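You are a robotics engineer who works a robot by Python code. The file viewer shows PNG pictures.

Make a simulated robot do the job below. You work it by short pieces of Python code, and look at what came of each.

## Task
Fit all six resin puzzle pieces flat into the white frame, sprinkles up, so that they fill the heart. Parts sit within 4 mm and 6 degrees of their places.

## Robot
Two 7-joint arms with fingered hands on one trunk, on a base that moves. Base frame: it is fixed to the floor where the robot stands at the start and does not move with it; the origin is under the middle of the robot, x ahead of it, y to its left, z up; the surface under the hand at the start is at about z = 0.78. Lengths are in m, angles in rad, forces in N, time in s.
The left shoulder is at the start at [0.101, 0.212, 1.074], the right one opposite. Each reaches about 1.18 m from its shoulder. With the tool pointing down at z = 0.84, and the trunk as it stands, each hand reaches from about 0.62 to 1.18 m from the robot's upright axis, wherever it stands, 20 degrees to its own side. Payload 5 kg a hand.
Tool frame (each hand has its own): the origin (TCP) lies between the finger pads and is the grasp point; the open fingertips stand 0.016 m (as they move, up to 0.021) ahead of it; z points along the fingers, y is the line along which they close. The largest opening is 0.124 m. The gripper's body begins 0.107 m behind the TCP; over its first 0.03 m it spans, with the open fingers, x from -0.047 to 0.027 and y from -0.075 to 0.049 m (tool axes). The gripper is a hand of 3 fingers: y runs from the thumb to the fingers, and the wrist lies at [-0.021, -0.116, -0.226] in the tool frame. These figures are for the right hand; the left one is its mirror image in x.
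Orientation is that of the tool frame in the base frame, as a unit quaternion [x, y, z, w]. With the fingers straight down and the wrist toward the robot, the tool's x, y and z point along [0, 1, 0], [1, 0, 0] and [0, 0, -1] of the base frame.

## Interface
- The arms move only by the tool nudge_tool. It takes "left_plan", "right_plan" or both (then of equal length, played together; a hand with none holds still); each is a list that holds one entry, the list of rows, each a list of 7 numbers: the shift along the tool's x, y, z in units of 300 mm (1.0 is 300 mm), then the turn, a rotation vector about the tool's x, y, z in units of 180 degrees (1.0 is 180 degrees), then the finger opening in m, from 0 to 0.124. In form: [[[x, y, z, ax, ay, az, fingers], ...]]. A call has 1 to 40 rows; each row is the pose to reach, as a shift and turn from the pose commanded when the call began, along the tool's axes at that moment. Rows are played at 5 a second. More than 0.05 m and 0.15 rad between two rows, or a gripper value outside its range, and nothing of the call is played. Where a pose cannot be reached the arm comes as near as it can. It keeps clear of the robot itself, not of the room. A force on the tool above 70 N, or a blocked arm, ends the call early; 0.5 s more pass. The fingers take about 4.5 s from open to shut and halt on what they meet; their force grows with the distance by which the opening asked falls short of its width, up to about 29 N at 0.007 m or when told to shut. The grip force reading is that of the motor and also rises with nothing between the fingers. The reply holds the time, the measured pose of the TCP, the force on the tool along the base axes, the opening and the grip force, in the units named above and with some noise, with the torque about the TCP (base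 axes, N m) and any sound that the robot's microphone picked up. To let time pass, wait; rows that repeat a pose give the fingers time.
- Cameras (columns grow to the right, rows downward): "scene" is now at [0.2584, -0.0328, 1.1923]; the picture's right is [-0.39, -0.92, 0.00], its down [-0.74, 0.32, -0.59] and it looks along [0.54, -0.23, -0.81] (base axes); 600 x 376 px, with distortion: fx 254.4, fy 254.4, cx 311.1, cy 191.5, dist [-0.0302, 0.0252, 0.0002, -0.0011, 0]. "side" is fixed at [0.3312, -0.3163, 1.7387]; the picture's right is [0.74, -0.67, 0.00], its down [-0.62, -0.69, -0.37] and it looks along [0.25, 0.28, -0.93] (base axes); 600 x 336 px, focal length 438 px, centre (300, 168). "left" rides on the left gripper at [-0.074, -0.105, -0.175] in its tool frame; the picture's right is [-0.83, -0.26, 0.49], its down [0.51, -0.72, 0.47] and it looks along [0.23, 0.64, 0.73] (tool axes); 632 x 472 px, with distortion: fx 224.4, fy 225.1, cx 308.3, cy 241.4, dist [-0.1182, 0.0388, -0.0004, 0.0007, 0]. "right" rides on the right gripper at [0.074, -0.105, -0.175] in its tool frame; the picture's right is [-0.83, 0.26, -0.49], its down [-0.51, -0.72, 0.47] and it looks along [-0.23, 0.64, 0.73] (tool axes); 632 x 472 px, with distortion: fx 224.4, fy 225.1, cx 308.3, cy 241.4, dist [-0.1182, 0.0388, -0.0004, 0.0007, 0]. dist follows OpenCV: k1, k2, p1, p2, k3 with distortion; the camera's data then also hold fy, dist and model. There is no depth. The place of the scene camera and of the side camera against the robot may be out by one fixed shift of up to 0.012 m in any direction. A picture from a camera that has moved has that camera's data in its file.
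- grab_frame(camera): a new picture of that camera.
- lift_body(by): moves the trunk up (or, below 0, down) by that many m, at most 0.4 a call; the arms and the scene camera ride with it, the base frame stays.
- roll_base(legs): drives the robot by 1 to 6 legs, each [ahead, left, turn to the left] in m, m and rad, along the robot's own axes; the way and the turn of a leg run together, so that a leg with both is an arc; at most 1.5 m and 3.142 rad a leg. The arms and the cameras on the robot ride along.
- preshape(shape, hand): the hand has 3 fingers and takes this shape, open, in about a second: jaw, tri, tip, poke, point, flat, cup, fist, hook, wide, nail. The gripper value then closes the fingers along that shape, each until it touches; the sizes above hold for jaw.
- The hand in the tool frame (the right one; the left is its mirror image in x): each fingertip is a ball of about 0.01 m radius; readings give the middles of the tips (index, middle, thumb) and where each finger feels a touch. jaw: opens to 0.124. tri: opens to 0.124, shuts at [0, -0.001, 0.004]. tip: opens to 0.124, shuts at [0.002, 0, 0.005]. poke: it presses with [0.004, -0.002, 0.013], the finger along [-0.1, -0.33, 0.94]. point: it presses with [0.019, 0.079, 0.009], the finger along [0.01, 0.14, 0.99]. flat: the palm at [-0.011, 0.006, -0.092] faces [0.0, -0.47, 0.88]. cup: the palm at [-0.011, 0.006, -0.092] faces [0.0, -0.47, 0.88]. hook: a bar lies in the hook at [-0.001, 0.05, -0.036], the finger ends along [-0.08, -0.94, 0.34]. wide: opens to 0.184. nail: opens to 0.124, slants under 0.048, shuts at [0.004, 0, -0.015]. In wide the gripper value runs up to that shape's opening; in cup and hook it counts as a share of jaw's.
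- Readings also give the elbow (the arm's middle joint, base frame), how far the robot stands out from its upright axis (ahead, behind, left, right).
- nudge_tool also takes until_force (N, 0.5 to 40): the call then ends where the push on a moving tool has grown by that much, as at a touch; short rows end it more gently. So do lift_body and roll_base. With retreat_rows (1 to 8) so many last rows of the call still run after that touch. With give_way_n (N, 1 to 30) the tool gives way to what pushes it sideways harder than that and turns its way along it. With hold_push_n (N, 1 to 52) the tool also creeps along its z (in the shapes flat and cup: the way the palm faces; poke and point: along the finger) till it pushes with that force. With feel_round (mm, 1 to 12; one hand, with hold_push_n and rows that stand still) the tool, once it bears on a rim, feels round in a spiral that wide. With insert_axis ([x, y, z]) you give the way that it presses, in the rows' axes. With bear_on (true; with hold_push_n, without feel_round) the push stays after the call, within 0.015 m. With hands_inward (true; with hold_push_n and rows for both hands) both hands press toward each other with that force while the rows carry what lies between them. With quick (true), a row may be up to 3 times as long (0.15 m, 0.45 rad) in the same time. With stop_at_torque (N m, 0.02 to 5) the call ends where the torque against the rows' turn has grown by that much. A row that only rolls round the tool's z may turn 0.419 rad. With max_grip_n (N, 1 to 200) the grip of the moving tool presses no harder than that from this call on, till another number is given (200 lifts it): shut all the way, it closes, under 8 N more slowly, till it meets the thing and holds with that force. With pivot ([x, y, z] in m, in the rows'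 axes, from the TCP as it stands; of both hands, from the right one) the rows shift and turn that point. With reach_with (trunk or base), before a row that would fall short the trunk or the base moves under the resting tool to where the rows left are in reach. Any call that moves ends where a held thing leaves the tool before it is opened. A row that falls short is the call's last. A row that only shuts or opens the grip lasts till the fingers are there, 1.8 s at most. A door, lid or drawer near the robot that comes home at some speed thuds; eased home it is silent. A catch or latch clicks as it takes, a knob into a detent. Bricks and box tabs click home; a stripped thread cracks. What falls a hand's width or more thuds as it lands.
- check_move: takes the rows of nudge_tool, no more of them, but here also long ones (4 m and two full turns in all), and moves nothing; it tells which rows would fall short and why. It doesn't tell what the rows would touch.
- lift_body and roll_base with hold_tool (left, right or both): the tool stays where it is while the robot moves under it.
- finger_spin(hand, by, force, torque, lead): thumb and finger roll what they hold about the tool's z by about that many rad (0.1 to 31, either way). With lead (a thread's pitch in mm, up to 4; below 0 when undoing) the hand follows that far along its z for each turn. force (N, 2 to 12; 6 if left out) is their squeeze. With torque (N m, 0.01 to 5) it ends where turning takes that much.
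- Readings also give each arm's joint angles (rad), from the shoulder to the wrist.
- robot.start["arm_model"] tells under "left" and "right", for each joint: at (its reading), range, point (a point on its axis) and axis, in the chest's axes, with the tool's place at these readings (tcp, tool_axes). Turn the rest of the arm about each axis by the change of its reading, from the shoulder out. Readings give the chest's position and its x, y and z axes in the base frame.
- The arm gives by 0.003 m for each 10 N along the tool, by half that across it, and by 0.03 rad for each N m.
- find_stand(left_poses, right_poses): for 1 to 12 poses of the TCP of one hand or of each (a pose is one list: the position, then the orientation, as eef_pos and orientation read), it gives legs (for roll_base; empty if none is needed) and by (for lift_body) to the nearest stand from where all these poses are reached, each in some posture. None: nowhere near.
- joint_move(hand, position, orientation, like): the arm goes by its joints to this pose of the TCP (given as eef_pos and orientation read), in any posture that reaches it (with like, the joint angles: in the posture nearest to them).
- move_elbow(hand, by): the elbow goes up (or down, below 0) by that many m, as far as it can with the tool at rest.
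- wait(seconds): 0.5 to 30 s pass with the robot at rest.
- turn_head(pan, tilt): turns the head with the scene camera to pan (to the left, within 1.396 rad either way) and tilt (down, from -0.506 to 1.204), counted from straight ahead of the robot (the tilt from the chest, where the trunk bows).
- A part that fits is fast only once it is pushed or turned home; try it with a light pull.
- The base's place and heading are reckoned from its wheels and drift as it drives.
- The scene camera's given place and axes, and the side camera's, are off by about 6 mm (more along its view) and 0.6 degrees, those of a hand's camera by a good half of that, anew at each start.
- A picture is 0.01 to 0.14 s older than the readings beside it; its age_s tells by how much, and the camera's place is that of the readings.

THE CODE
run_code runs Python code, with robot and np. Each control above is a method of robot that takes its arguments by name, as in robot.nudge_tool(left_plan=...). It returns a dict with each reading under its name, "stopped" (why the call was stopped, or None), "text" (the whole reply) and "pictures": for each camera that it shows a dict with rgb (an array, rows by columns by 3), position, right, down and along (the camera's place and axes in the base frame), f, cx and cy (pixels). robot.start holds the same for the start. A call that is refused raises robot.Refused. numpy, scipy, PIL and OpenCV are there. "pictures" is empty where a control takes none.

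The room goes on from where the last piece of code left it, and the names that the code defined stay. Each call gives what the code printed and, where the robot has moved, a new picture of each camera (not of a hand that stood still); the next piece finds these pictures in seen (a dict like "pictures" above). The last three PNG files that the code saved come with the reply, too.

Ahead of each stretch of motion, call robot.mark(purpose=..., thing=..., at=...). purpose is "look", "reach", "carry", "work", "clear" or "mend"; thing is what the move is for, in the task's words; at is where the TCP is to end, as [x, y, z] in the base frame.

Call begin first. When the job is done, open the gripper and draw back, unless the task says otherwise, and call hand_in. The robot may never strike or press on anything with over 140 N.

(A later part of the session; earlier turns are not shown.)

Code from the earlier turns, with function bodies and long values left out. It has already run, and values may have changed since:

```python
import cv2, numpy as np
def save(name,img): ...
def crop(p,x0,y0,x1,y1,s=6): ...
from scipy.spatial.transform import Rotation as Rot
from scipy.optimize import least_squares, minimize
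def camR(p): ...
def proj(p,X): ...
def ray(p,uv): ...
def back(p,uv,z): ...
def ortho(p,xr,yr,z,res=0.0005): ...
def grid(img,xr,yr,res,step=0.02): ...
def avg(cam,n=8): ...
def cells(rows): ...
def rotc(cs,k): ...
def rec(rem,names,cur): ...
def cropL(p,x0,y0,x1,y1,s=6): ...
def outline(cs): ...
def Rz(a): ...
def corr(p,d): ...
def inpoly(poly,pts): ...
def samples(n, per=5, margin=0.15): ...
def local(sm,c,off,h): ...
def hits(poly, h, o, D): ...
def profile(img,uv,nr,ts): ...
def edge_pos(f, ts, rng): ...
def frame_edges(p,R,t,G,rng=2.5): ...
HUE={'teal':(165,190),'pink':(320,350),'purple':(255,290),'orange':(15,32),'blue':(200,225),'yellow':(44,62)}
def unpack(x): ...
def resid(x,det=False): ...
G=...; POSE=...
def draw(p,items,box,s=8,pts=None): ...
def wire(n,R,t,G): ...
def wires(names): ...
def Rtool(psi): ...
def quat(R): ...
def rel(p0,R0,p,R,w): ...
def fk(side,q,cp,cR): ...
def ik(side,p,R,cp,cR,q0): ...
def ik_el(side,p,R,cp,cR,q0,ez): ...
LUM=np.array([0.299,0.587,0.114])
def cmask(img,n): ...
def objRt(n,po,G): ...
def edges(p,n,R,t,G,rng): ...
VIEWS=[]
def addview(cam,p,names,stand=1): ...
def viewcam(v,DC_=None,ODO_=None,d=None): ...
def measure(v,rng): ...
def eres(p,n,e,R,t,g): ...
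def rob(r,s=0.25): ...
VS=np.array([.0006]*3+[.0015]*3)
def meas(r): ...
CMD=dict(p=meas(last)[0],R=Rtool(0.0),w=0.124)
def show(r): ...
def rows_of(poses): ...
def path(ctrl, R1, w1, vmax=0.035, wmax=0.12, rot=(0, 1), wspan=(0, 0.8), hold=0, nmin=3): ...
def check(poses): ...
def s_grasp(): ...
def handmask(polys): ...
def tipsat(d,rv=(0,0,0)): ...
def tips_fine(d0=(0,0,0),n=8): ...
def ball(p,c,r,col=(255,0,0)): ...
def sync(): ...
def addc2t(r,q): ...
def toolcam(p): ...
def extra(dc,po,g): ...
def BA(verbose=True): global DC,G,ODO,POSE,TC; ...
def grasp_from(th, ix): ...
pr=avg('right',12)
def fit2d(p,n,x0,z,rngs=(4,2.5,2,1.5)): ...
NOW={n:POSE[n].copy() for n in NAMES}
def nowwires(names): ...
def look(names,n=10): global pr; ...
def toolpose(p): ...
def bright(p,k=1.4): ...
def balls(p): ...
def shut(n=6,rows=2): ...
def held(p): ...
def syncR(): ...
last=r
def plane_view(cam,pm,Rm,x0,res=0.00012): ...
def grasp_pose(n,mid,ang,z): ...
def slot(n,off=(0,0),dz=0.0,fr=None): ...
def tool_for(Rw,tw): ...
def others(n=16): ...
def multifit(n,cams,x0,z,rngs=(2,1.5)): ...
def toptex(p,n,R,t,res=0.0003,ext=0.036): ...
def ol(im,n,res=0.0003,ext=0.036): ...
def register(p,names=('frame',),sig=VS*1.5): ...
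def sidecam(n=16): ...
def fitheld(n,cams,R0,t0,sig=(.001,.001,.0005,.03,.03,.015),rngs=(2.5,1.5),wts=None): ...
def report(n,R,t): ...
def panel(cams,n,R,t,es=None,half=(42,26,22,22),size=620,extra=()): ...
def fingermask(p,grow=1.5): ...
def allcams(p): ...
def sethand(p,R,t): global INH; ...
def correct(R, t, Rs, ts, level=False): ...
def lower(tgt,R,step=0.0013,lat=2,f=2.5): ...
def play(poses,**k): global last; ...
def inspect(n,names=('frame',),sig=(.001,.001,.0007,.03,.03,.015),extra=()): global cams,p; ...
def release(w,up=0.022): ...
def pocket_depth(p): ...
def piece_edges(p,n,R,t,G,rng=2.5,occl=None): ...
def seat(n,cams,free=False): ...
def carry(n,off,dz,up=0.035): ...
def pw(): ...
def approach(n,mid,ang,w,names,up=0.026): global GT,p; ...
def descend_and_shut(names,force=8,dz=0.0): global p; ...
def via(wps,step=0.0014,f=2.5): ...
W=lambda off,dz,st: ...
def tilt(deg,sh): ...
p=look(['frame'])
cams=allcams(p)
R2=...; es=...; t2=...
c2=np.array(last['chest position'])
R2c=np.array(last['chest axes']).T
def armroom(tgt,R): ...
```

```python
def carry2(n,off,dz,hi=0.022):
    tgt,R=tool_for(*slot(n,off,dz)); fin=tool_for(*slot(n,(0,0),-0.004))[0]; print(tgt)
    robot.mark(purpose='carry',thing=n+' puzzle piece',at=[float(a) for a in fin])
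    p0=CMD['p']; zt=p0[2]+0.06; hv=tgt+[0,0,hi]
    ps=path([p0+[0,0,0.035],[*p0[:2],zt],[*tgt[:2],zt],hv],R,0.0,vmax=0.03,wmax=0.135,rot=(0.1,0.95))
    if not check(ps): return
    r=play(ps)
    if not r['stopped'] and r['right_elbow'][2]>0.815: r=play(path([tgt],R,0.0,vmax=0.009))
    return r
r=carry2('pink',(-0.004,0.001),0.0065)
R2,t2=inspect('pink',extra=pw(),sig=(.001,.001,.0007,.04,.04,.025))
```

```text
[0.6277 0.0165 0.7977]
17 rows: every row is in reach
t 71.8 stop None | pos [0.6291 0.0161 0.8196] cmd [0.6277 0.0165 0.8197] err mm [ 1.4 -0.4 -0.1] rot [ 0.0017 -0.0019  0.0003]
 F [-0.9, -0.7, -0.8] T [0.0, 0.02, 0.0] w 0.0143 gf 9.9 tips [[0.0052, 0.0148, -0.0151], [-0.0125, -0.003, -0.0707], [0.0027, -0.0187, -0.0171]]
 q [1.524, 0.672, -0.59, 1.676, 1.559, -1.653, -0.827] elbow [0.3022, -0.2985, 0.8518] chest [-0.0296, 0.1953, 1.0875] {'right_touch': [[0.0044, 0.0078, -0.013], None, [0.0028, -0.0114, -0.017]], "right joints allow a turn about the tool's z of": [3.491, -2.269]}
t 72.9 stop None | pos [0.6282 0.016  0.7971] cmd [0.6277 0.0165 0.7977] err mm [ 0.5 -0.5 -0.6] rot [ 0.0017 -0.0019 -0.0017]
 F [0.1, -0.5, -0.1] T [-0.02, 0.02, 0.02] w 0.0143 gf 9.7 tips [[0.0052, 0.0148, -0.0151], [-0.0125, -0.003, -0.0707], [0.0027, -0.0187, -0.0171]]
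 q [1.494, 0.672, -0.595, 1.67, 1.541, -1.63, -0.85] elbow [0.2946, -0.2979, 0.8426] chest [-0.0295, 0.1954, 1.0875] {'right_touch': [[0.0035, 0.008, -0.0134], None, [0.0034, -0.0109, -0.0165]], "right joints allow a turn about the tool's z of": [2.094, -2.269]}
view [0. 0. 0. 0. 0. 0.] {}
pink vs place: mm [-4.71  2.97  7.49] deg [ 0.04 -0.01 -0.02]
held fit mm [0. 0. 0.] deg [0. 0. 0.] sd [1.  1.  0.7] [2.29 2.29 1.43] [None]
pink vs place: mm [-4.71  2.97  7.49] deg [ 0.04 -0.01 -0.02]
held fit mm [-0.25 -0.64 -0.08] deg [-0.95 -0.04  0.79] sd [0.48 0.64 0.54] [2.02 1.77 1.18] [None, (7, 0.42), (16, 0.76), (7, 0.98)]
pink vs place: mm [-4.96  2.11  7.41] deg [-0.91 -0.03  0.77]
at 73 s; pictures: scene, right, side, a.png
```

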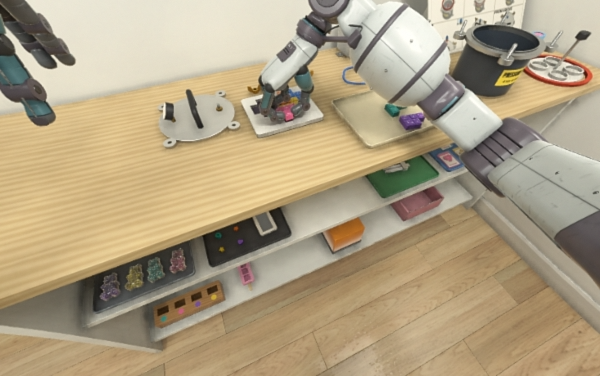

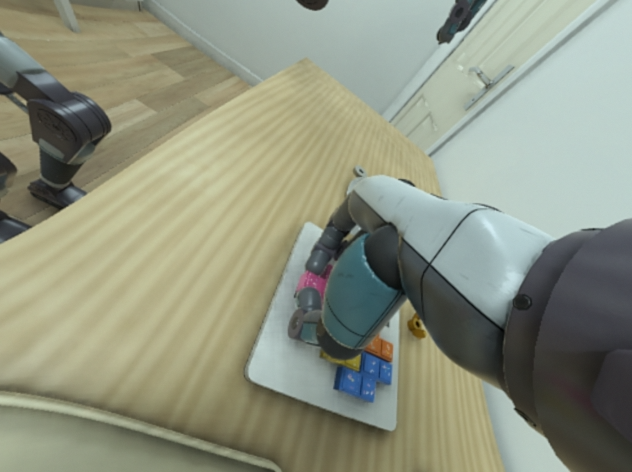

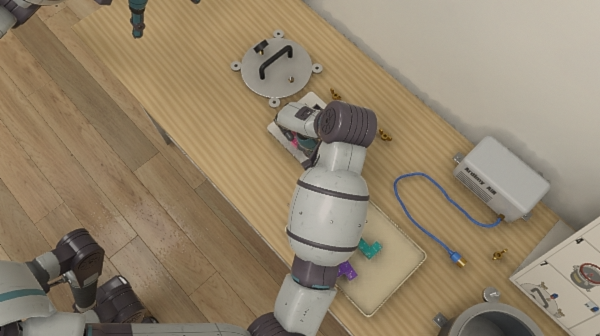

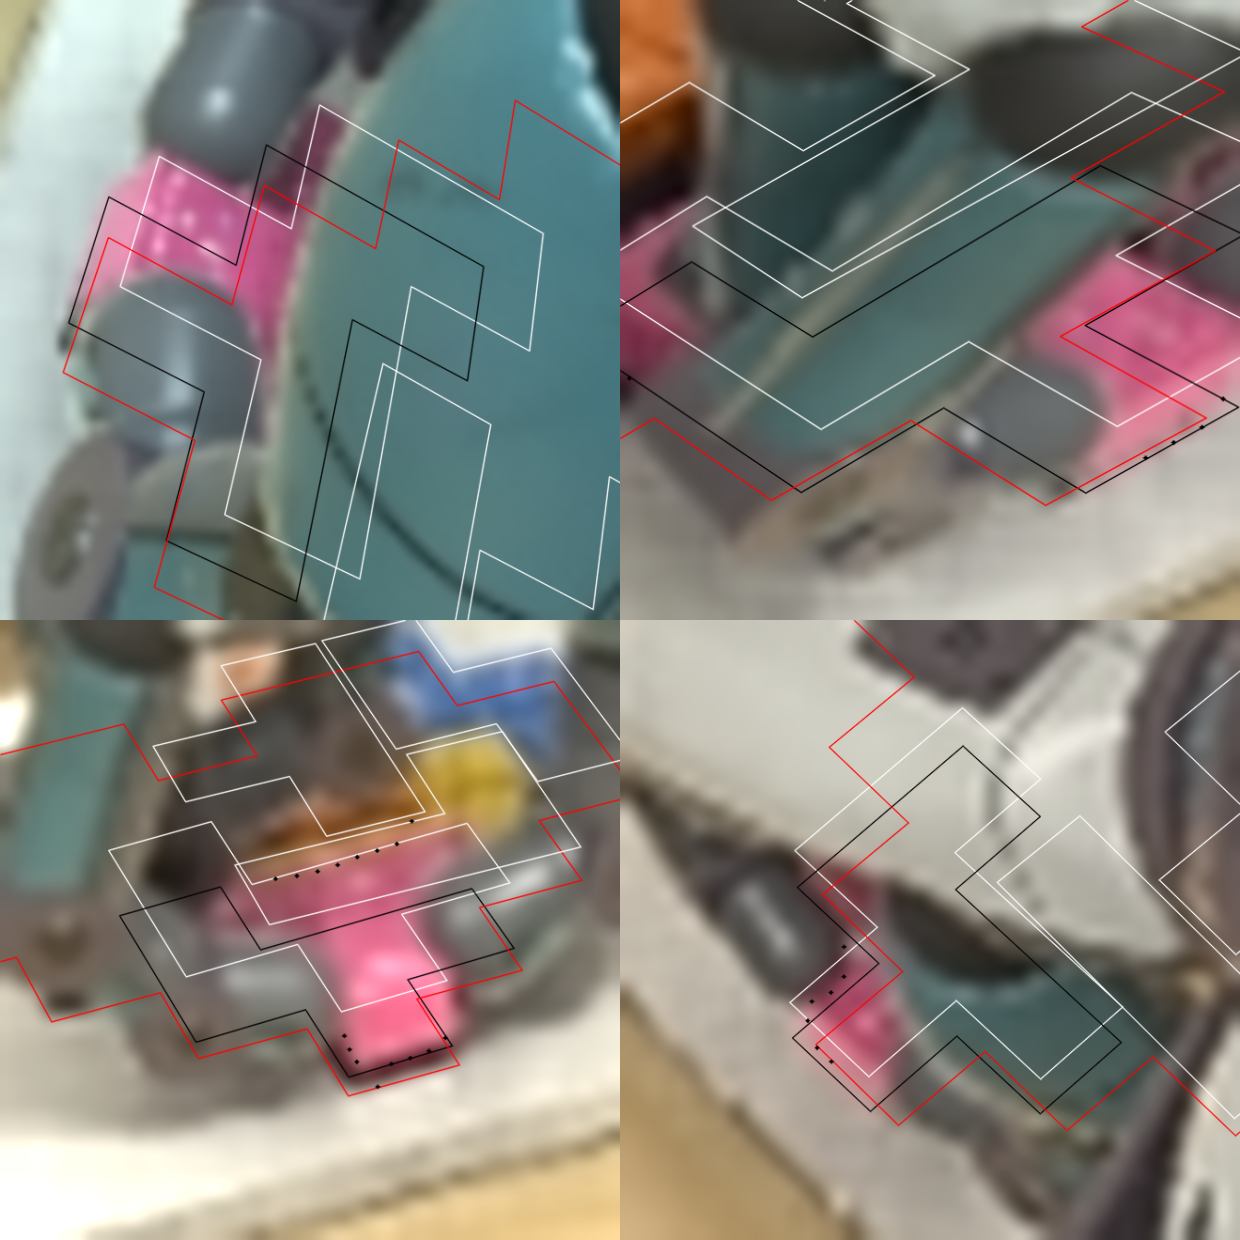

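```python
OUTER=np.array([0.0765,0.0865,0.0765,0.0865]); ON=np.array([[1,0],[0,1],[-1,0],[0,-1.]])
def outer_edges(p,R,t,rng=2.5,O=None):
    O=OUTER if O is None else O; L=[]
    for i,nn in enumerate(ON):
        tg=np.array([-nn[1],nn[0]]); hl=(0.0865 if i%2==0 else 0.0765)-0.011
        for s_ in np.linspace(-hl,hl,26): L.append([*((nn*O[i]+tg*s_)/G['c']),0,0,0,*tg,0,10+i])
    sm=np.array(L); X=local(sm,G['c'],0,0)@R.T+t; N=np.column_stack([ON[sm[:,8].astype(int)-10],np.zeros(len(sm))])@R.T
    uv=proj(p,X); tg=proj(p,X+1e-4*sm[:,5:8]@R.T)-uv; tg/=np.linalg.norm(tg,axis=1,keepdims=True); nr=np.stack([tg[:,1],-tg[:,0]],-1)
    sc_=((proj(p,X+1e-3*N)-uv)*nr).sum(1); nr*=np.sign(sc_)[:,None]; sc_=np.abs(sc_)
    wall=((proj(p,X-[0,0,0.009])-uv)*nr).sum(1)
    Hh,Ww=p['rgb'].shape[:2]; Y=(X-p['position'])@camR(p).T
    ok=(uv[:,0]>6)&(uv[:,0]<Ww-7)&(uv[:,1]>6)&(uv[:,1]<Hh-7)&(Y[:,2]>0.4*np.linalg.norm(Y,axis=1))
    if ok.sum()<5: return None
    sm,uv,nr,sc_,wall=sm[ok],uv[ok],nr[ok],sc_[ok],wall[ok]
    ts=np.arange(-rng-2.5,rng+2.51,0.1); t0,st,ok=edge_pos(profile(p['rgb'],uv,nr,ts)@LUM,ts,rng); ok&=st>6
    u2=uv+t0[:,None]*nr; cc=profile(p['rgb'],u2,nr,np.array([-3.0]))[:,0]; co=profile(p['rgb'],u2+np.clip(wall,0,20)[:,None]*nr,nr,np.array([3.5]))[:,0]
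    ok&=(cc.min(1)>120)&(cc.max(1)-cc.min(1)<42)&(co[:,0]-co[:,2]>22)
    m=p.get('mask',None)
    if m is not None: ok&=~m[np.round(u2[:,1]).astype(int),np.round(u2[:,0]).astype(int)]
    if ok.sum()<5: return None
    return dict(sm=sm[ok],uv=u2[ok],nr=nr[ok],w=np.ones(ok.sum())*0.8,sg=np.ones(ok.sum()),off=(t0/sc_)[ok],wall=wall[ok],sc=sc_[ok])
Rf,tf=objRt('frame',NOW['frame'],G); acc=[[] for _ in range(4)]
for i,v in enumerate(VIEWS):
    if 'frame' not in v['obs'] or len(v['obs']['frame']['w'])<55: continue
    e=outer_edges(viewcam(v),Rf,tf,3)
    if e is None: continue
    s_='%d %s'%(i,v['cam'])
    for k in range(4):
        m=e['sm'][:,8]==10+k
        if m.sum()>8:
            o=np.median(e['off'][m]-G['bl']/e['sc'][m]); s_+=' | %d: %.2f+-%.2f wall %.1f'%(k,o,e['off'][m].std(),e['wall'][m].mean())
            if v['cam']=='right' and i>16: acc[k].append(o)
    print(s_)
print([np.round(np.median(a),2) for a in acc])
```

```text
0 scene | 0: -0.65+-0.38 wall -3.2 | 1: -0.58+-0.19 wall -1.5 | 2: -0.71+-0.22 wall 3.1 | 3: -0.77+-0.16 wall -0.5
1 side | 0: -1.23+-0.10 wall -1.5 | 1: -0.85+-0.19 wall -1.5 | 2: -0.31+-0.28 wall 1.1 | 3: -0.44+-0.24 wall 0.9
2 left | 0: -0.55+-0.17 wall -2.3 | 1: -0.80+-0.15 wall -0.2 | 2: -0.43+-0.16 wall 0.6 | 3: -0.93+-0.07 wall -2.5
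4 scene | 0: -0.40+-0.72 wall -3.0 | 1: -0.86+-0.24 wall 0.7 | 2: -0.68+-2.00 wall 2.9 | 3: -0.80+-0.19 wall -1.9
5 left | 0: -0.79+-0.28 wall -2.8 | 1: -0.78+-0.14 wall 2.4 | 2: -0.38+-0.68 wall 2.2 | 3: -1.11+-0.27 wall -5.1
6 right | 0: -0.77+-0.38 wall -2.7 | 1: -0.87+-0.24 wall -3.6 | 2: -0.13+-0.25 wall 2.4 | 3: -0.60+-0.26 wall 1.7
7 right | 0: -0.58+-0.15 wall -5.7 | 3: -0.69+-0.09 wall 5.8
12 right | 0: -0.81+-0.37 wall -4.4 | 1: -0.72+-0.25 wall -7.5 | 2: -0.49+-0.16 wall 4.5 | 3: -0.71+-0.15 wall 4.4
13 scene | 0: -0.34+-0.63 wall -3.0 | 1: -0.92+-0.23 wall 0.7 | 2: -0.76+-1.93 wall 2.9 | 3: -0.69+-0.21 wall -1.8
14 right | 0: -0.78+-1.01 wall -5.6 | 2: -0.41+-0.10 wall 6.4 | 3: -0.72+-0.15 wall 6.2
15 right | 0: -0.90+-0.98 wall -5.6 | 2: -0.39+-0.10 wall 6.4 | 3: -0.68+-0.16 wall 6.2
16 right | 0: -0.68+-0.27 wall -5.1 | 1: -0.49+-0.35 wall -8.8 | 2: -0.48+-0.10 wall 5.6 | 3: -0.65+-0.11 wall 5.4
17 right | 0: -0.73+-0.14 wall -5.4 | 1: -0.90+-0.06 wall -3.5 | 2: -0.65+-0.09 wall -1.6
18 right | 0: -0.79+-0.11 wall -5.8 | 1: -0.94+-0.06 wall -4.0 | 2: -0.64+-0.10 wall -1.7
19 right | 0: -0.60+-0.16 wall -4.8 | 1: -0.64+-0.11 wall -3.3 | 2: -0.59+-0.05 wall -1.2 | 3: -0.92+-0.15 wall -5.3
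20 right | 0: -0.79+-0.15 wall -6.9 | 2: -0.62+-0.12 wall 3.8 | 3: -0.68+-0.10 wall -1.8
21 right | 0: -0.86+-0.22 wall -8.0 | 2: -0.55+-0.12 wall 4.7 | 3: -0.81+-0.09 wall -2.2
22 right | 0: -0.87+-0.18 wall -8.0 | 2: -0.63+-0.09 wall 4.7 | 3: -0.78+-0.10 wall -2.2
23 right | 0: -0.65+-0.21 wall -5.5 | 1: -0.64+-0.07 wall -1.9 | 2: -0.44+-0.79 wall 2.5
24 right | 0: -0.88+-0.25 wall -5.9 | 1: -0.73+-0.11 wall -2.4 | 2: 0.81+-0.78 wall 2.5
25 right | 0: -0.74+-0.18 wall -5.2 | 1: -0.61+-0.05 wall -2.0 | 2: -0.06+-0.41 wall 2.1
26 right | 0: -0.70+-0.31 wall -5.4 | 2: -0.47+-0.13 wall 5.4 | 3: -0.74+-0.12 wall 6.6
27 right | 0: -0.67+-0.16 wall -6.0 | 3: -0.60+-0.14 wall 8.0
28 right | 0: -0.75+-1.74 wall -6.0 | 3: -0.70+-0.15 wall 8.0
29 right | 0: -0.58+-0.15 wall -5.3 | 1: -0.64+-0.09 wall -0.9 | 2: -0.54+-0.07 wall -0.5 | 3: -0.84+-0.17 wall -6.7
30 right | 0: -0.62+-0.14 wall -5.5 | 1: -0.65+-0.09 wall -1.0 | 2: -0.57+-0.08 wall -0.4
31 right | 0: -0.72+-0.11 wall -5.2 | 1: -0.62+-0.08 wall -1.0 | 2: -0.55+-0.09 wall -1.2
32 right | 0: -0.58+-0.14 wall -4.5 | 1: -0.60+-0.11 wall -0.8 | 2: -0.56+-0.10 wall -1.1
33 right | 0: -0.69+-0.63 wall -4.7 | 1: -0.82+-0.16 wall -5.2 | 2: -0.35+-0.12 wall 5.2 | 3: -0.69+-0.24 wall 1.0
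34 right | 0: -0.29+-0.79 wall -5.2 | 1: -0.78+-0.18 wall -6.0 | 2: -0.37+-0.10 wall 6.0 | 3: -0.34+-0.19 wall 1.3
35 right | 0: -0.36+-0.79 wall -5.2 | 1: -0.62+-0.17 wall -6.0 | 2: -0.34+-0.10 wall 6.0 | 3: -0.41+-0.17 wall 1.2
[np.float64(-0.7), np.float64(-0.64), np.float64(-0.55), np.float64(-0.7)]
at 73 s; pictures: none, as the robot has not moved
```

```python
OUTER=np.array([0.0758,0.0858,0.0759,0.0858])
_ed=edges
def edges(p,n,R,t,G,rng):
    e=_ed(p,n,R,t,G,rng)
    if n!='frame': return e
    o=outer_edges(p,R,t,rng); L=[a for a in (e,o) if a is not None]
    return {k:np.concatenate([a[k] for a in L]) for k in ('sm','uv','nr','w','sg')} if L else None
def cmask(img,n):
    hsv=cv2.cvtColor(np.clip(img,0,255).astype(np.float32)/255,cv2.COLOR_RGB2HSV)
    smin={'orange':0.55,'yellow':0.58,'pink':0.25,'purple':0.33,'teal':0.45}.get(n,0.36)
    return (hsv[...,0]>HUE[n][0])&(hsv[...,0]<HUE[n][1])&(hsv[...,1]>smin)&(hsv[...,2]>0.18)
HUE['pink']=(312,355)
v=VIEWS[-1]
for rng in (4,2,1.5):
    measure(v,rng)
    f=lambda d:np.concatenate([rob(eres(viewcam(v,d=d),n,e,*objRt(n,POSE[n],G),G)*e['w'],0.25 if rng<2 else 1.0) for n,e in v['obs'].items()]+[d/VS/1.5])
    v['d']=least_squares(f,v['d'],x_scale=VS).x
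p=viewcam(v); e=v['obs']['frame']; print(v['d']*1000,len(e['w']),np.bincount(e['sm'][:,8].astype(int)),eres(p,'frame',e,*objRt('frame',POSE['frame'],G),G).std(),toolpose(p)[0])
cams=allcams(p); cams[3]=register(cams[3],sig=VS*0.3)
Rw,tw=held(p); report('pink',Rw,tw); sig=(.001,.001,.0007,.04,.04,.025)
R1,t1,es=fitheld('pink',cams[:1],Rw,tw,sig); report('pink',R1,t1)
R2,t2,es=fitheld('pink',cams,Rw,tw,sig); report('pink',R2,t2)
save('a.png',panel(cams,'pink',R2,t2,es,half=(42,36,22,22)))
save('b.png',np.hstack([cropL(bright(VIEWS[i]['p'],k),285,255,335,310,10) for i,k in ((-3,1.5),(-2,1.5),(-1,1.3))]))
```

```text
[ 0.769   2.2085  0.7935 -2.5621  0.7282 -0.31  ] 43 [ 0  0  0  0  0  0  0  0  0  0  4  3 21 15] 0.4688843408467291 [0.6293 0.0171 0.7973]
pink vs place: mm [-2.38  1.63  6.18] deg [-0.06 -0.09 -0.1 ]
held fit mm [-0.83 -0.53 -0.2 ] deg [ 1.82 -2.07 -1.07] sd [0.34 0.65 0.63] [2.09 1.87 1.  ] [(10, 0.36)]
pink vs place: mm [-2.72  1.53  5.99] deg [ 1.73 -2.18 -1.18]
held fit mm [-0.8  -0.36 -0.19] deg [-0.66  0.02  0.43] sd [0.28 0.46 0.42] [1.2  1.39 0.76] [(10, 0.4), (8, 0.46), (17, 0.63), (11, 0.47)]
pink vs place: mm [-3.18  1.13  5.99] deg [-0.73 -0.06  0.33]
at 73 s; pictures: a.png, b.png
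```

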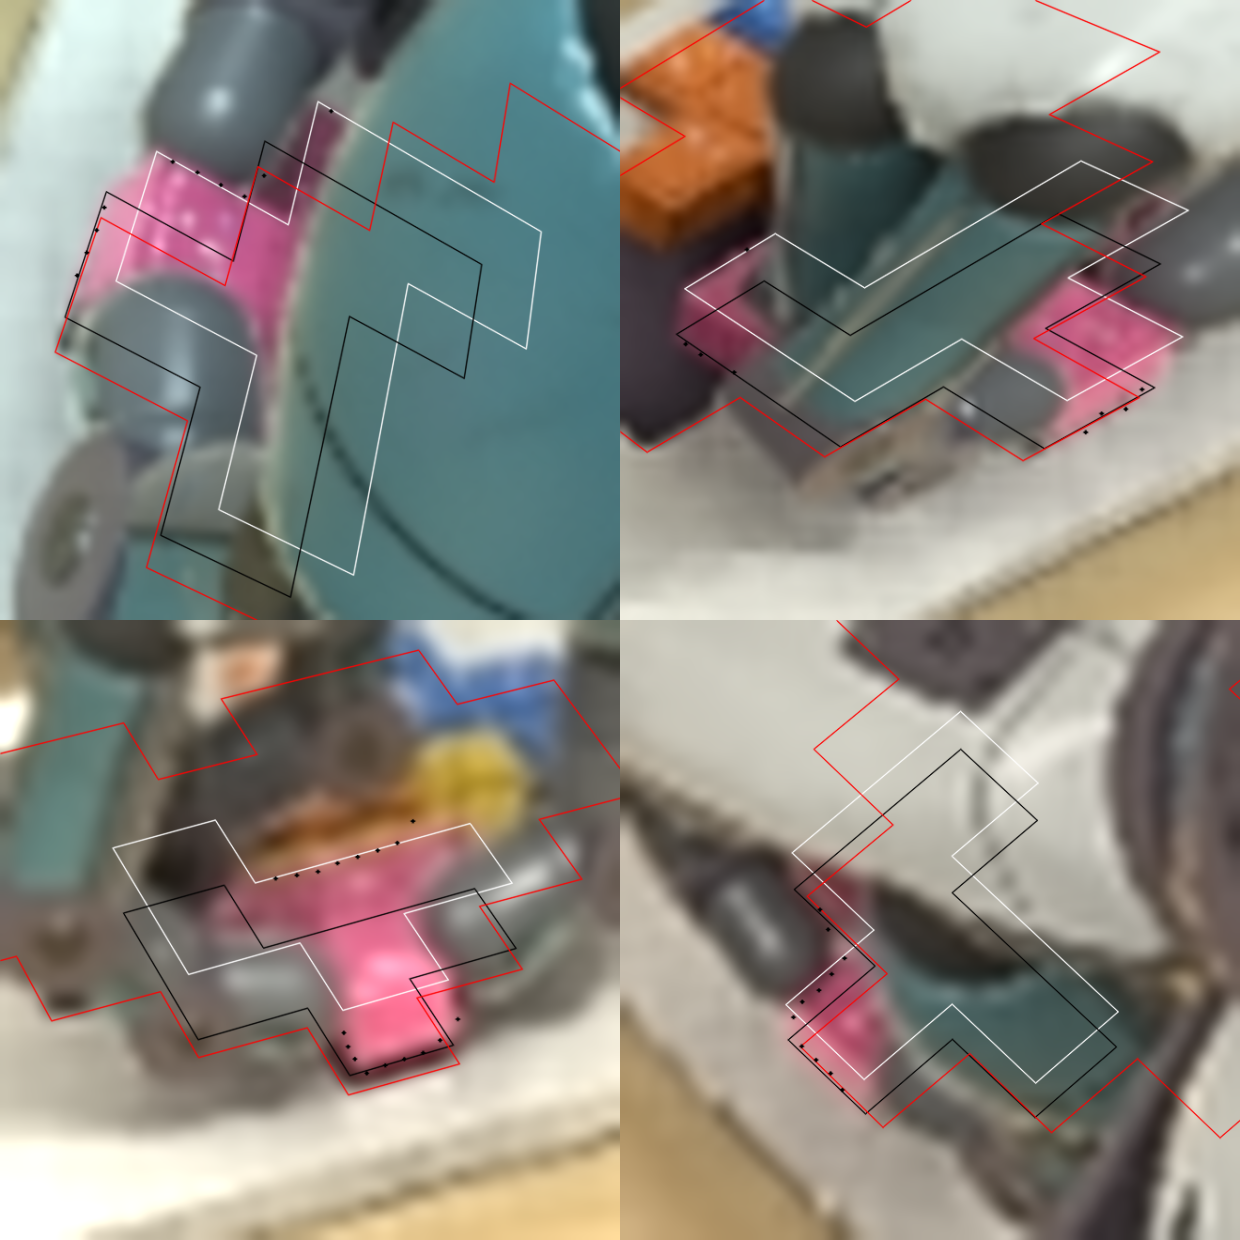

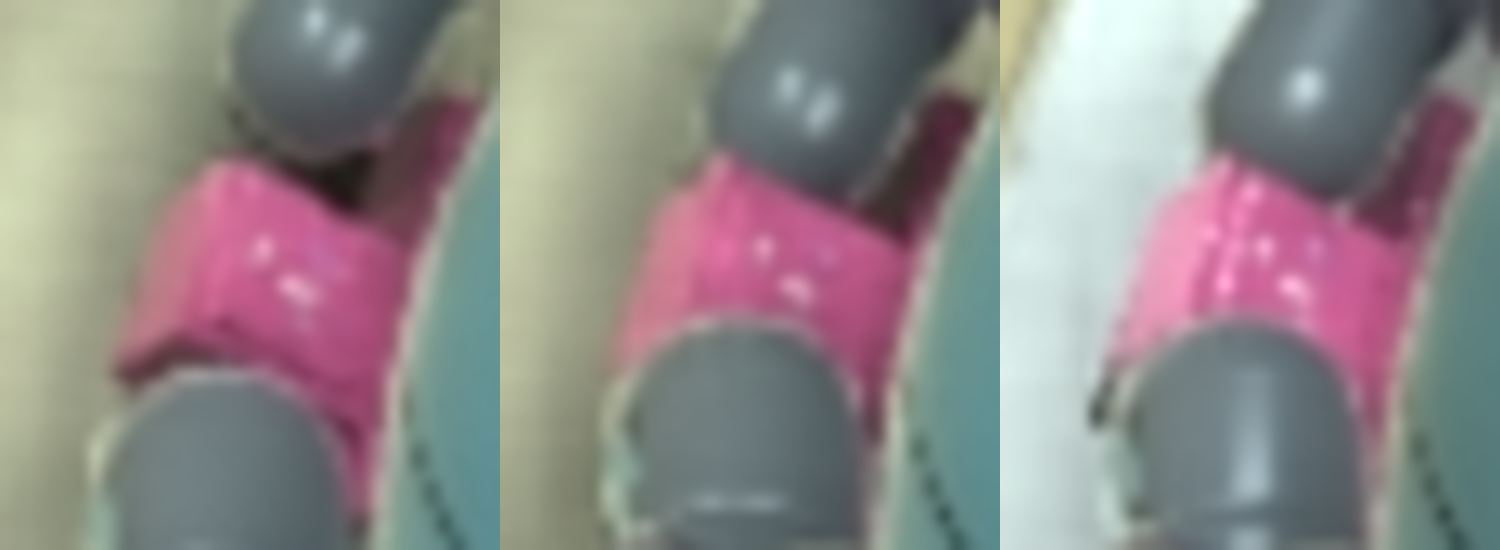

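```python
def outerwire():
    R,t=objRt('frame',NOW['frame'],G); return [(np.array([[OUTER[0],OUTER[1],0],[-OUTER[2],OUTER[1],0],[-OUTER[2],-OUTER[3],0],[OUTER[0],-OUTER[3],0]])[[0,1,2,3,0]],(255,0,0))],R,t
def ow():
    (w,),R,t=outerwire(); q=np.vstack([np.linspace(a,b,20) for a,b in zip(w[0][:-1],w[0][1:])]); return [(q@R.T+t,(255,0,0))]
HM=[(345,235),(328,272),(321,295),(305,294),(291,305),(282,335),(284,352),(330,366),(355,363),(406,303),(632,472),(632,150),(350,185),(322,228),(330,240)]
v['p']['mask']=handmask([HM])
for rng in (2,1.5):
    measure(v,rng)
    f=lambda d:np.concatenate([rob(eres(viewcam(v,d=d),n,e,*objRt(n,POSE[n],G),G)*e['w'],0.25) for n,e in v['obs'].items()]+[d/VS/3])
    v['d']=least_squares(f,v['d'],x_scale=VS).x
p=viewcam(v); e=v['obs']['frame']; rr=eres(p,'frame',e,*objRt('frame',POSE['frame'],G),G)
print(v['d']*1000,toolpose(p)[0]); [print(k,np.round(rr[e['sm'][:,8]==k],2)) for k in range(10,14)]
report('pink',*held(p))
save('a.png',draw(p,ow()+nowwires(['frame'])+pw(),(235,210,415,440),6,e['uv']))
```

```text
[ 0.5938  2.4479  1.008  -2.1542  1.1113 -0.8089] [0.6294 0.0172 0.7971]
10 [ 0.21  0.09 -0.02  0.07  0.01 -0.11 -0.15 -0.   -0.05 -0.14 -0.19 -0.04 -0.06  0.06 -0.1   0.08  0.1   0.07  0.12]
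11 [-0.04 -0.16  0.03]
12 [ 0.05  0.01 -0.06 -1.01 -0.94 -0.77 -1.14 -0.79 -1.13 -0.42 -0.04 -0.08  0.37  0.1   0.07  0.26  0.18]
13 [ 0.08  0.07  0.16  0.08  0.3  -0.    0.05 -0.05 -0.06 -0.22  0.   -0.18 -0.38 -0.2   0.07]
pink vs place: mm [-2.3   1.66  5.91] deg [-0.04 -0.12 -0.08]
at 73 s; pictures: a.png
```

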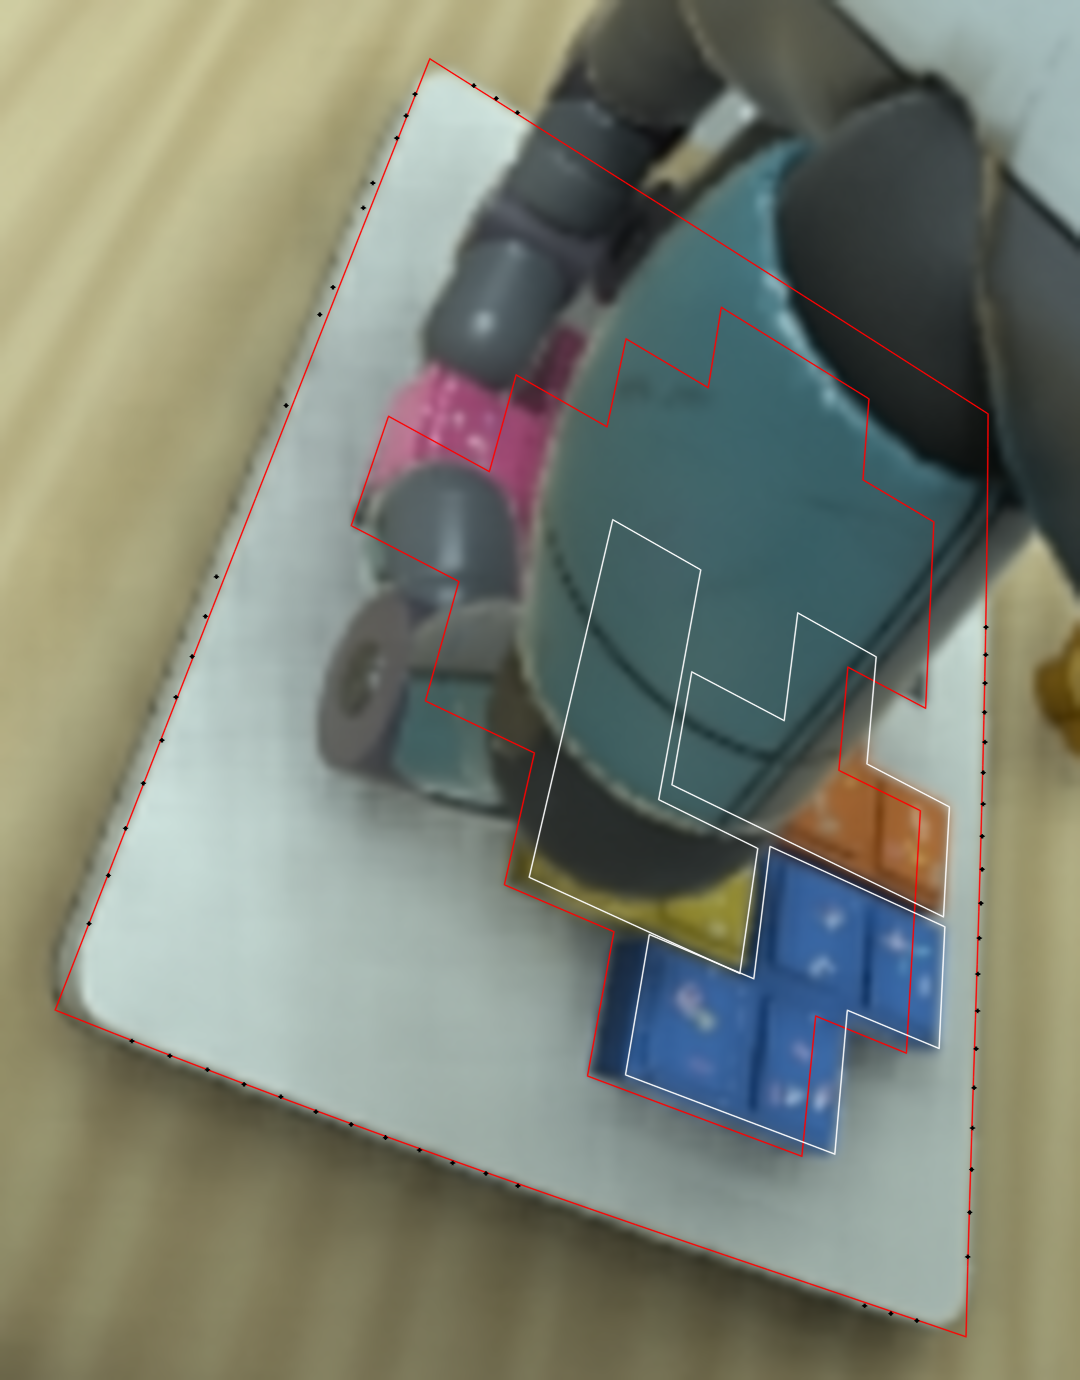

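```python
R2,t2=slot('pink',(-0.0028,0.00125),0.0058); R2=Rot.from_rotvec([0,np.radians(0.6),0]).as_matrix()@R2; sethand(p,R2,t2)
W=lambda off,dz,st:(*correct(R2,t2,*slot('pink',off,dz)),st)
r=via([W((0.0003,0.0),0.0038,0.002),W((0.0003,0.0),0.0014,0.0013)])
def look(names,n=10):
    global pr
    pr=avg('right',n); addc2t(last,pr); pr['mask']=handmask([HM]); addview('right',pr,names); v=VIEWS[-1]
    for rng in (4,2,1.5):
        measure(v,rng)
        def f(d):
            p=viewcam(v,d=d); return np.concatenate([rob(eres(p,n,e,*objRt(n,POSE[n],G),G)*e['w'],0.25 if rng<3 else 1.0) for n,e in v['obs'].items()]+[d/VS/2])
        v['d']=least_squares(f,v['d'],x_scale=VS).x
    p=viewcam(v); print('view',np.round(v['d']*1000,1),{n:(len(e['w']),round(float(np.sqrt(np.mean(eres(p,n,e,*objRt(n,POSE[n],G),G)**2))),2)) for n,e in v['obs'].items()})
    return p
R2,t2=inspect('pink',extra=pw(),sig=(.0005,.0005,.0005,.02,.02,.01))
save('b.png',cropL(bright(p,1.2),280,250,335,315,12))
```

```text
t 74.1 stop None | pos [0.633  0.0153 0.7939] cmd [0.6308 0.0152 0.7933] err mm [2.2 0.1 0.6] rot [ 0.0017 -0.0019 -0.0017]
 F [0.3, 0.5, 0.1] T [0.02, 0.01, -0.01] w 0.0131 gf 10.0 tips [[0.0052, 0.0148, -0.0151], [-0.0125, -0.003, -0.0707], [0.0025, -0.0201, -0.017]]
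 q [1.492, 0.668, -0.597, 1.658, 1.538, -1.627, -0.86] elbow [0.2983, -0.2928, 0.8437] chest [-0.0295, 0.1954, 1.0875] {'right_touch': [[0.0041, 0.0085, -0.0128], None, [0.0032, -0.0118, -0.0149]], "right joints allow a turn about the tool's z of": [3.491, -2.269]}
view [ 1.5  2.1 -0.6 -1.2  1.9  0.9] {'frame': (58, 0.37)}
pink vs place: mm [1.02 0.63 1.4 ] deg [ 0.1   0.63 -0.05]
held fit mm [-0.17 -0.52 -0.4 ] deg [ 0.2  -0.79  0.03] sd [0.31 0.36 0.42] [1.13 1.01 0.53] [(9, 0.51)]
pink vs place: mm [1.02 0.16 1.  ] deg [ 0.29 -0.17 -0.01]
held fit mm [-0.46 -0.44 -0.42] deg [-0.14 -0.93  0.15] sd [0.28 0.34 0.37] [0.86 0.93 0.5 ] [(9, 0.3), None, (18, 0.72), (12, 0.82)]
pink vs place: mm [0.77 0.17 0.97] deg [-0.05 -0.3   0.1 ]
at 74 s; pictures: scene, right, side, a.png, b.png
```

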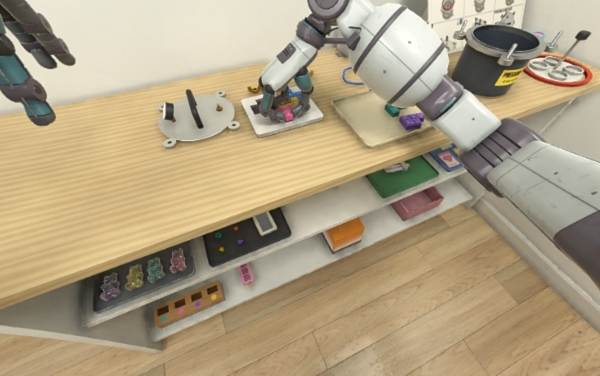

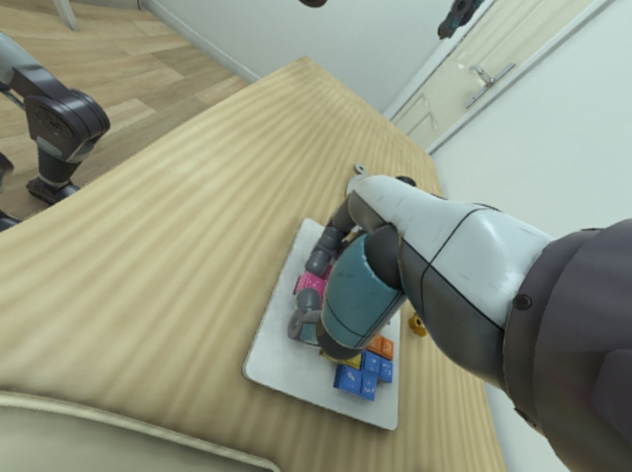

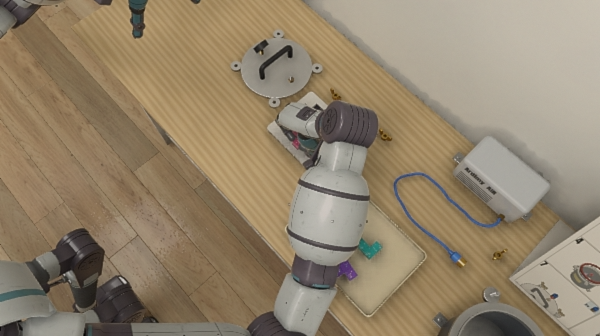

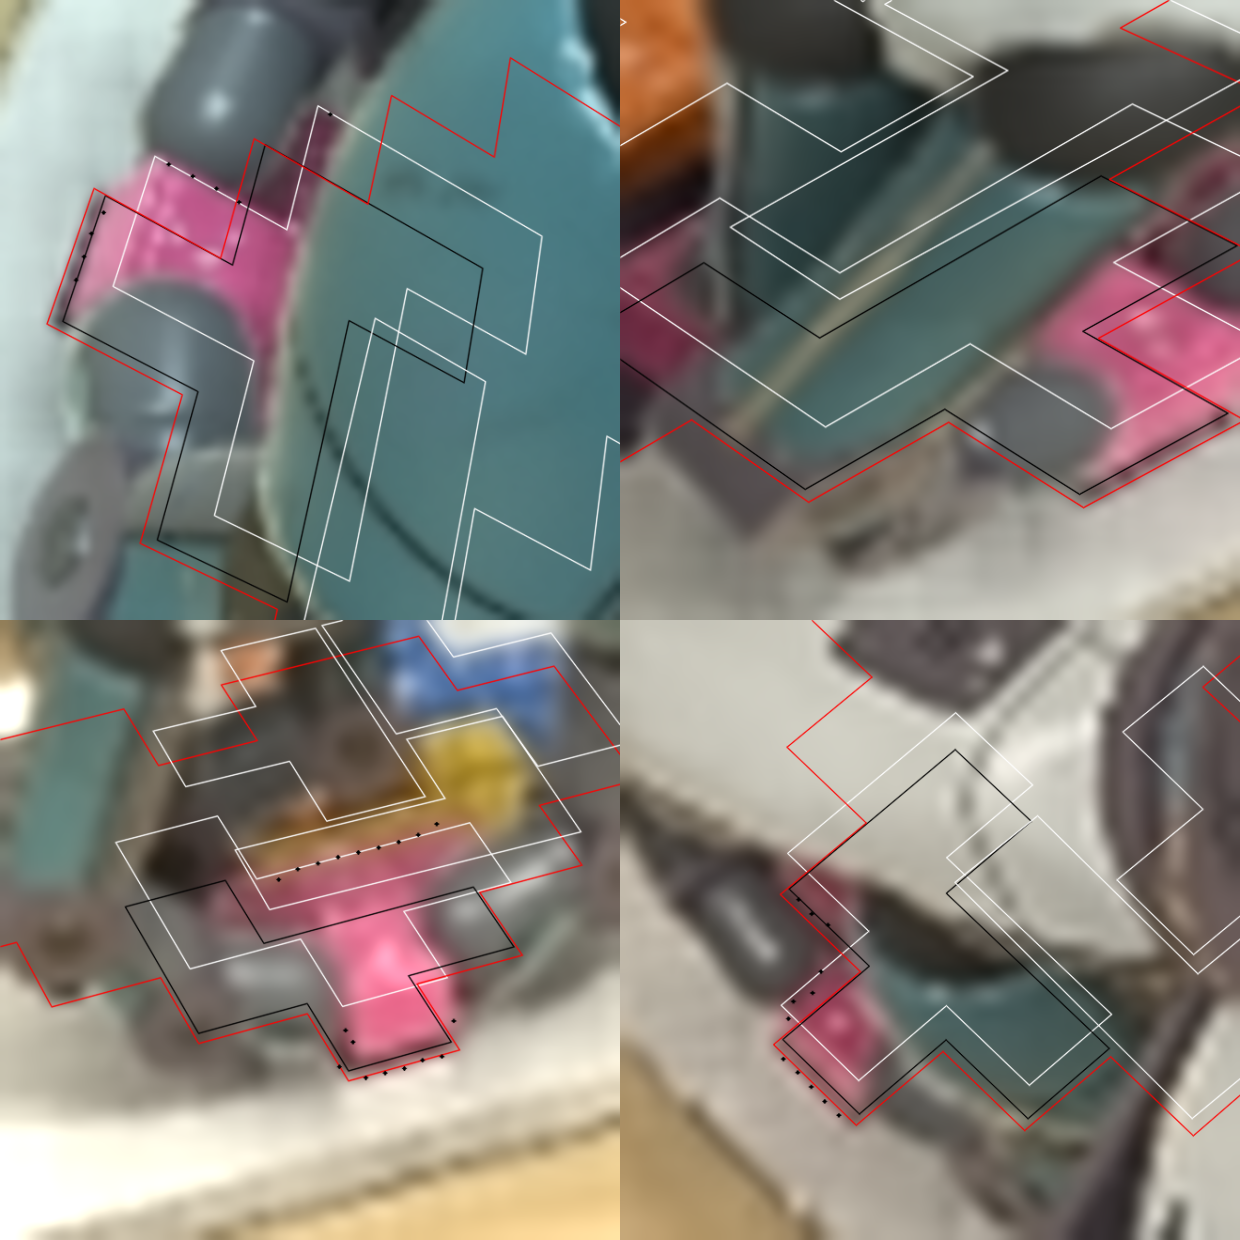

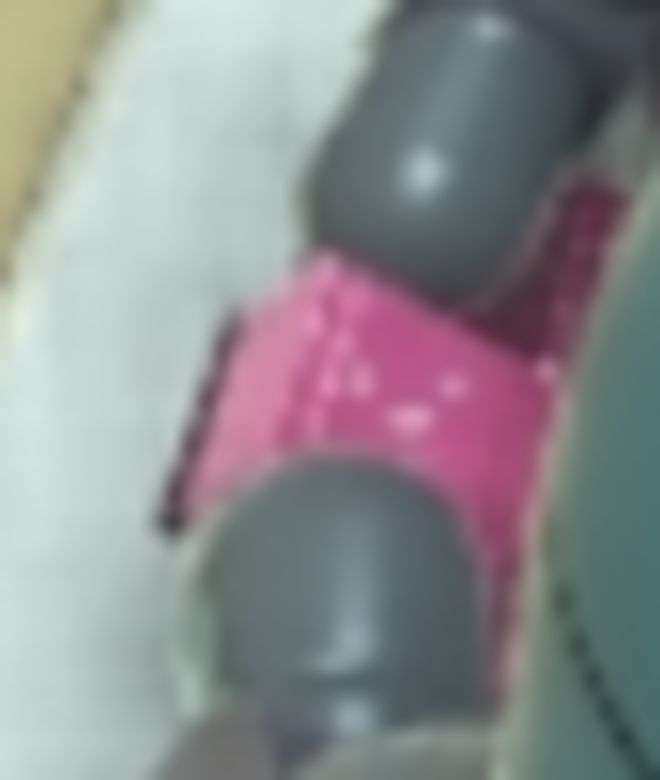

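```python
sethand(p,R2,t2); p0,R0=CMD['p'].copy(),CMD['R']
r=via([(p0+[-0.0002,-0.0001,-0.0026],R0,0.0014),(p0+[-0.0009,-0.0001,-0.006],R0,0.0012)])
R2,t2=inspect('pink',extra=pw(),sig=(.0007,.0007,.001,.04,.04,.015))
save('b.png',cropL(bright(p,1.2),280,250,335,315,12))
```

```text
t 75.9 stop stopped in row 5 (right hand): the force on the tool changed by as much as was asked; the commanded pose now lies on the row's line, as far along as the tool got | pos [0.6315 0.0152 0.7867] cmd [0.6299 0.0151 0.7873] err mm [ 1.6  0.1 -0.6] rot [ 0.0017 -0.0019 -0.0017]
 F [0.7, -0.1, 0.7] T [-0.02, 0.01, 0.02] w 0.0131 gf 9.9 tips [[0.0052, 0.0148, -0.0151], [-0.0125, -0.003, -0.0707], [0.0025, -0.0201, -0.017]]
 q [1.485, 0.67, -0.597, 1.66, 1.534, -1.621, -0.866] elbow [0.2952, -0.2959, 0.8415] chest [-0.0295, 0.1954, 1.0875] {'right_touch': [[0.0031, 0.0073, -0.0115], None, [0.0036, -0.0112, -0.0152]], "right joints allow a turn about the tool's z of": [3.491, -2.269], 'stopped in row 5 (right hand)': "the force on the tool changed by as much as was asked; the commanded pose now lies on the row's line, as far along as the tool got"}
cmd shift mm [0.34 0.05 0.45] spread [0.38 0.04 0.21]
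view [ 1.   1.  -0.2 -1.2  2.5  0.1] {'frame': (60, 0.27)}
pink vs place: mm [-0.34 -0.22 -4.35] deg [-0.08 -0.38  0.09]
held fit mm [-0.    0.09  0.12] deg [ 0.06 -0.21  0.04] sd [0.7  0.56 0.81] [2.27 1.88 0.82] [(4, 0.21)]
pink vs place: mm [-0.29 -0.12 -4.23] deg [-0.02 -0.59  0.13]
held fit mm [ 0.09 -0.09  0.79] deg [-0.61 -0.82  0.27] sd [0.64 0.52 0.6 ] [1.88 1.72 0.8 ] [(4, 0.21), None, (10, 0.41), (5, 0.73)]
pink vs place: mm [-0.06 -0.46 -3.55] deg [-0.7  -1.2   0.36]
at 76 s; pictures: scene, right, side, a.png, b.png
```

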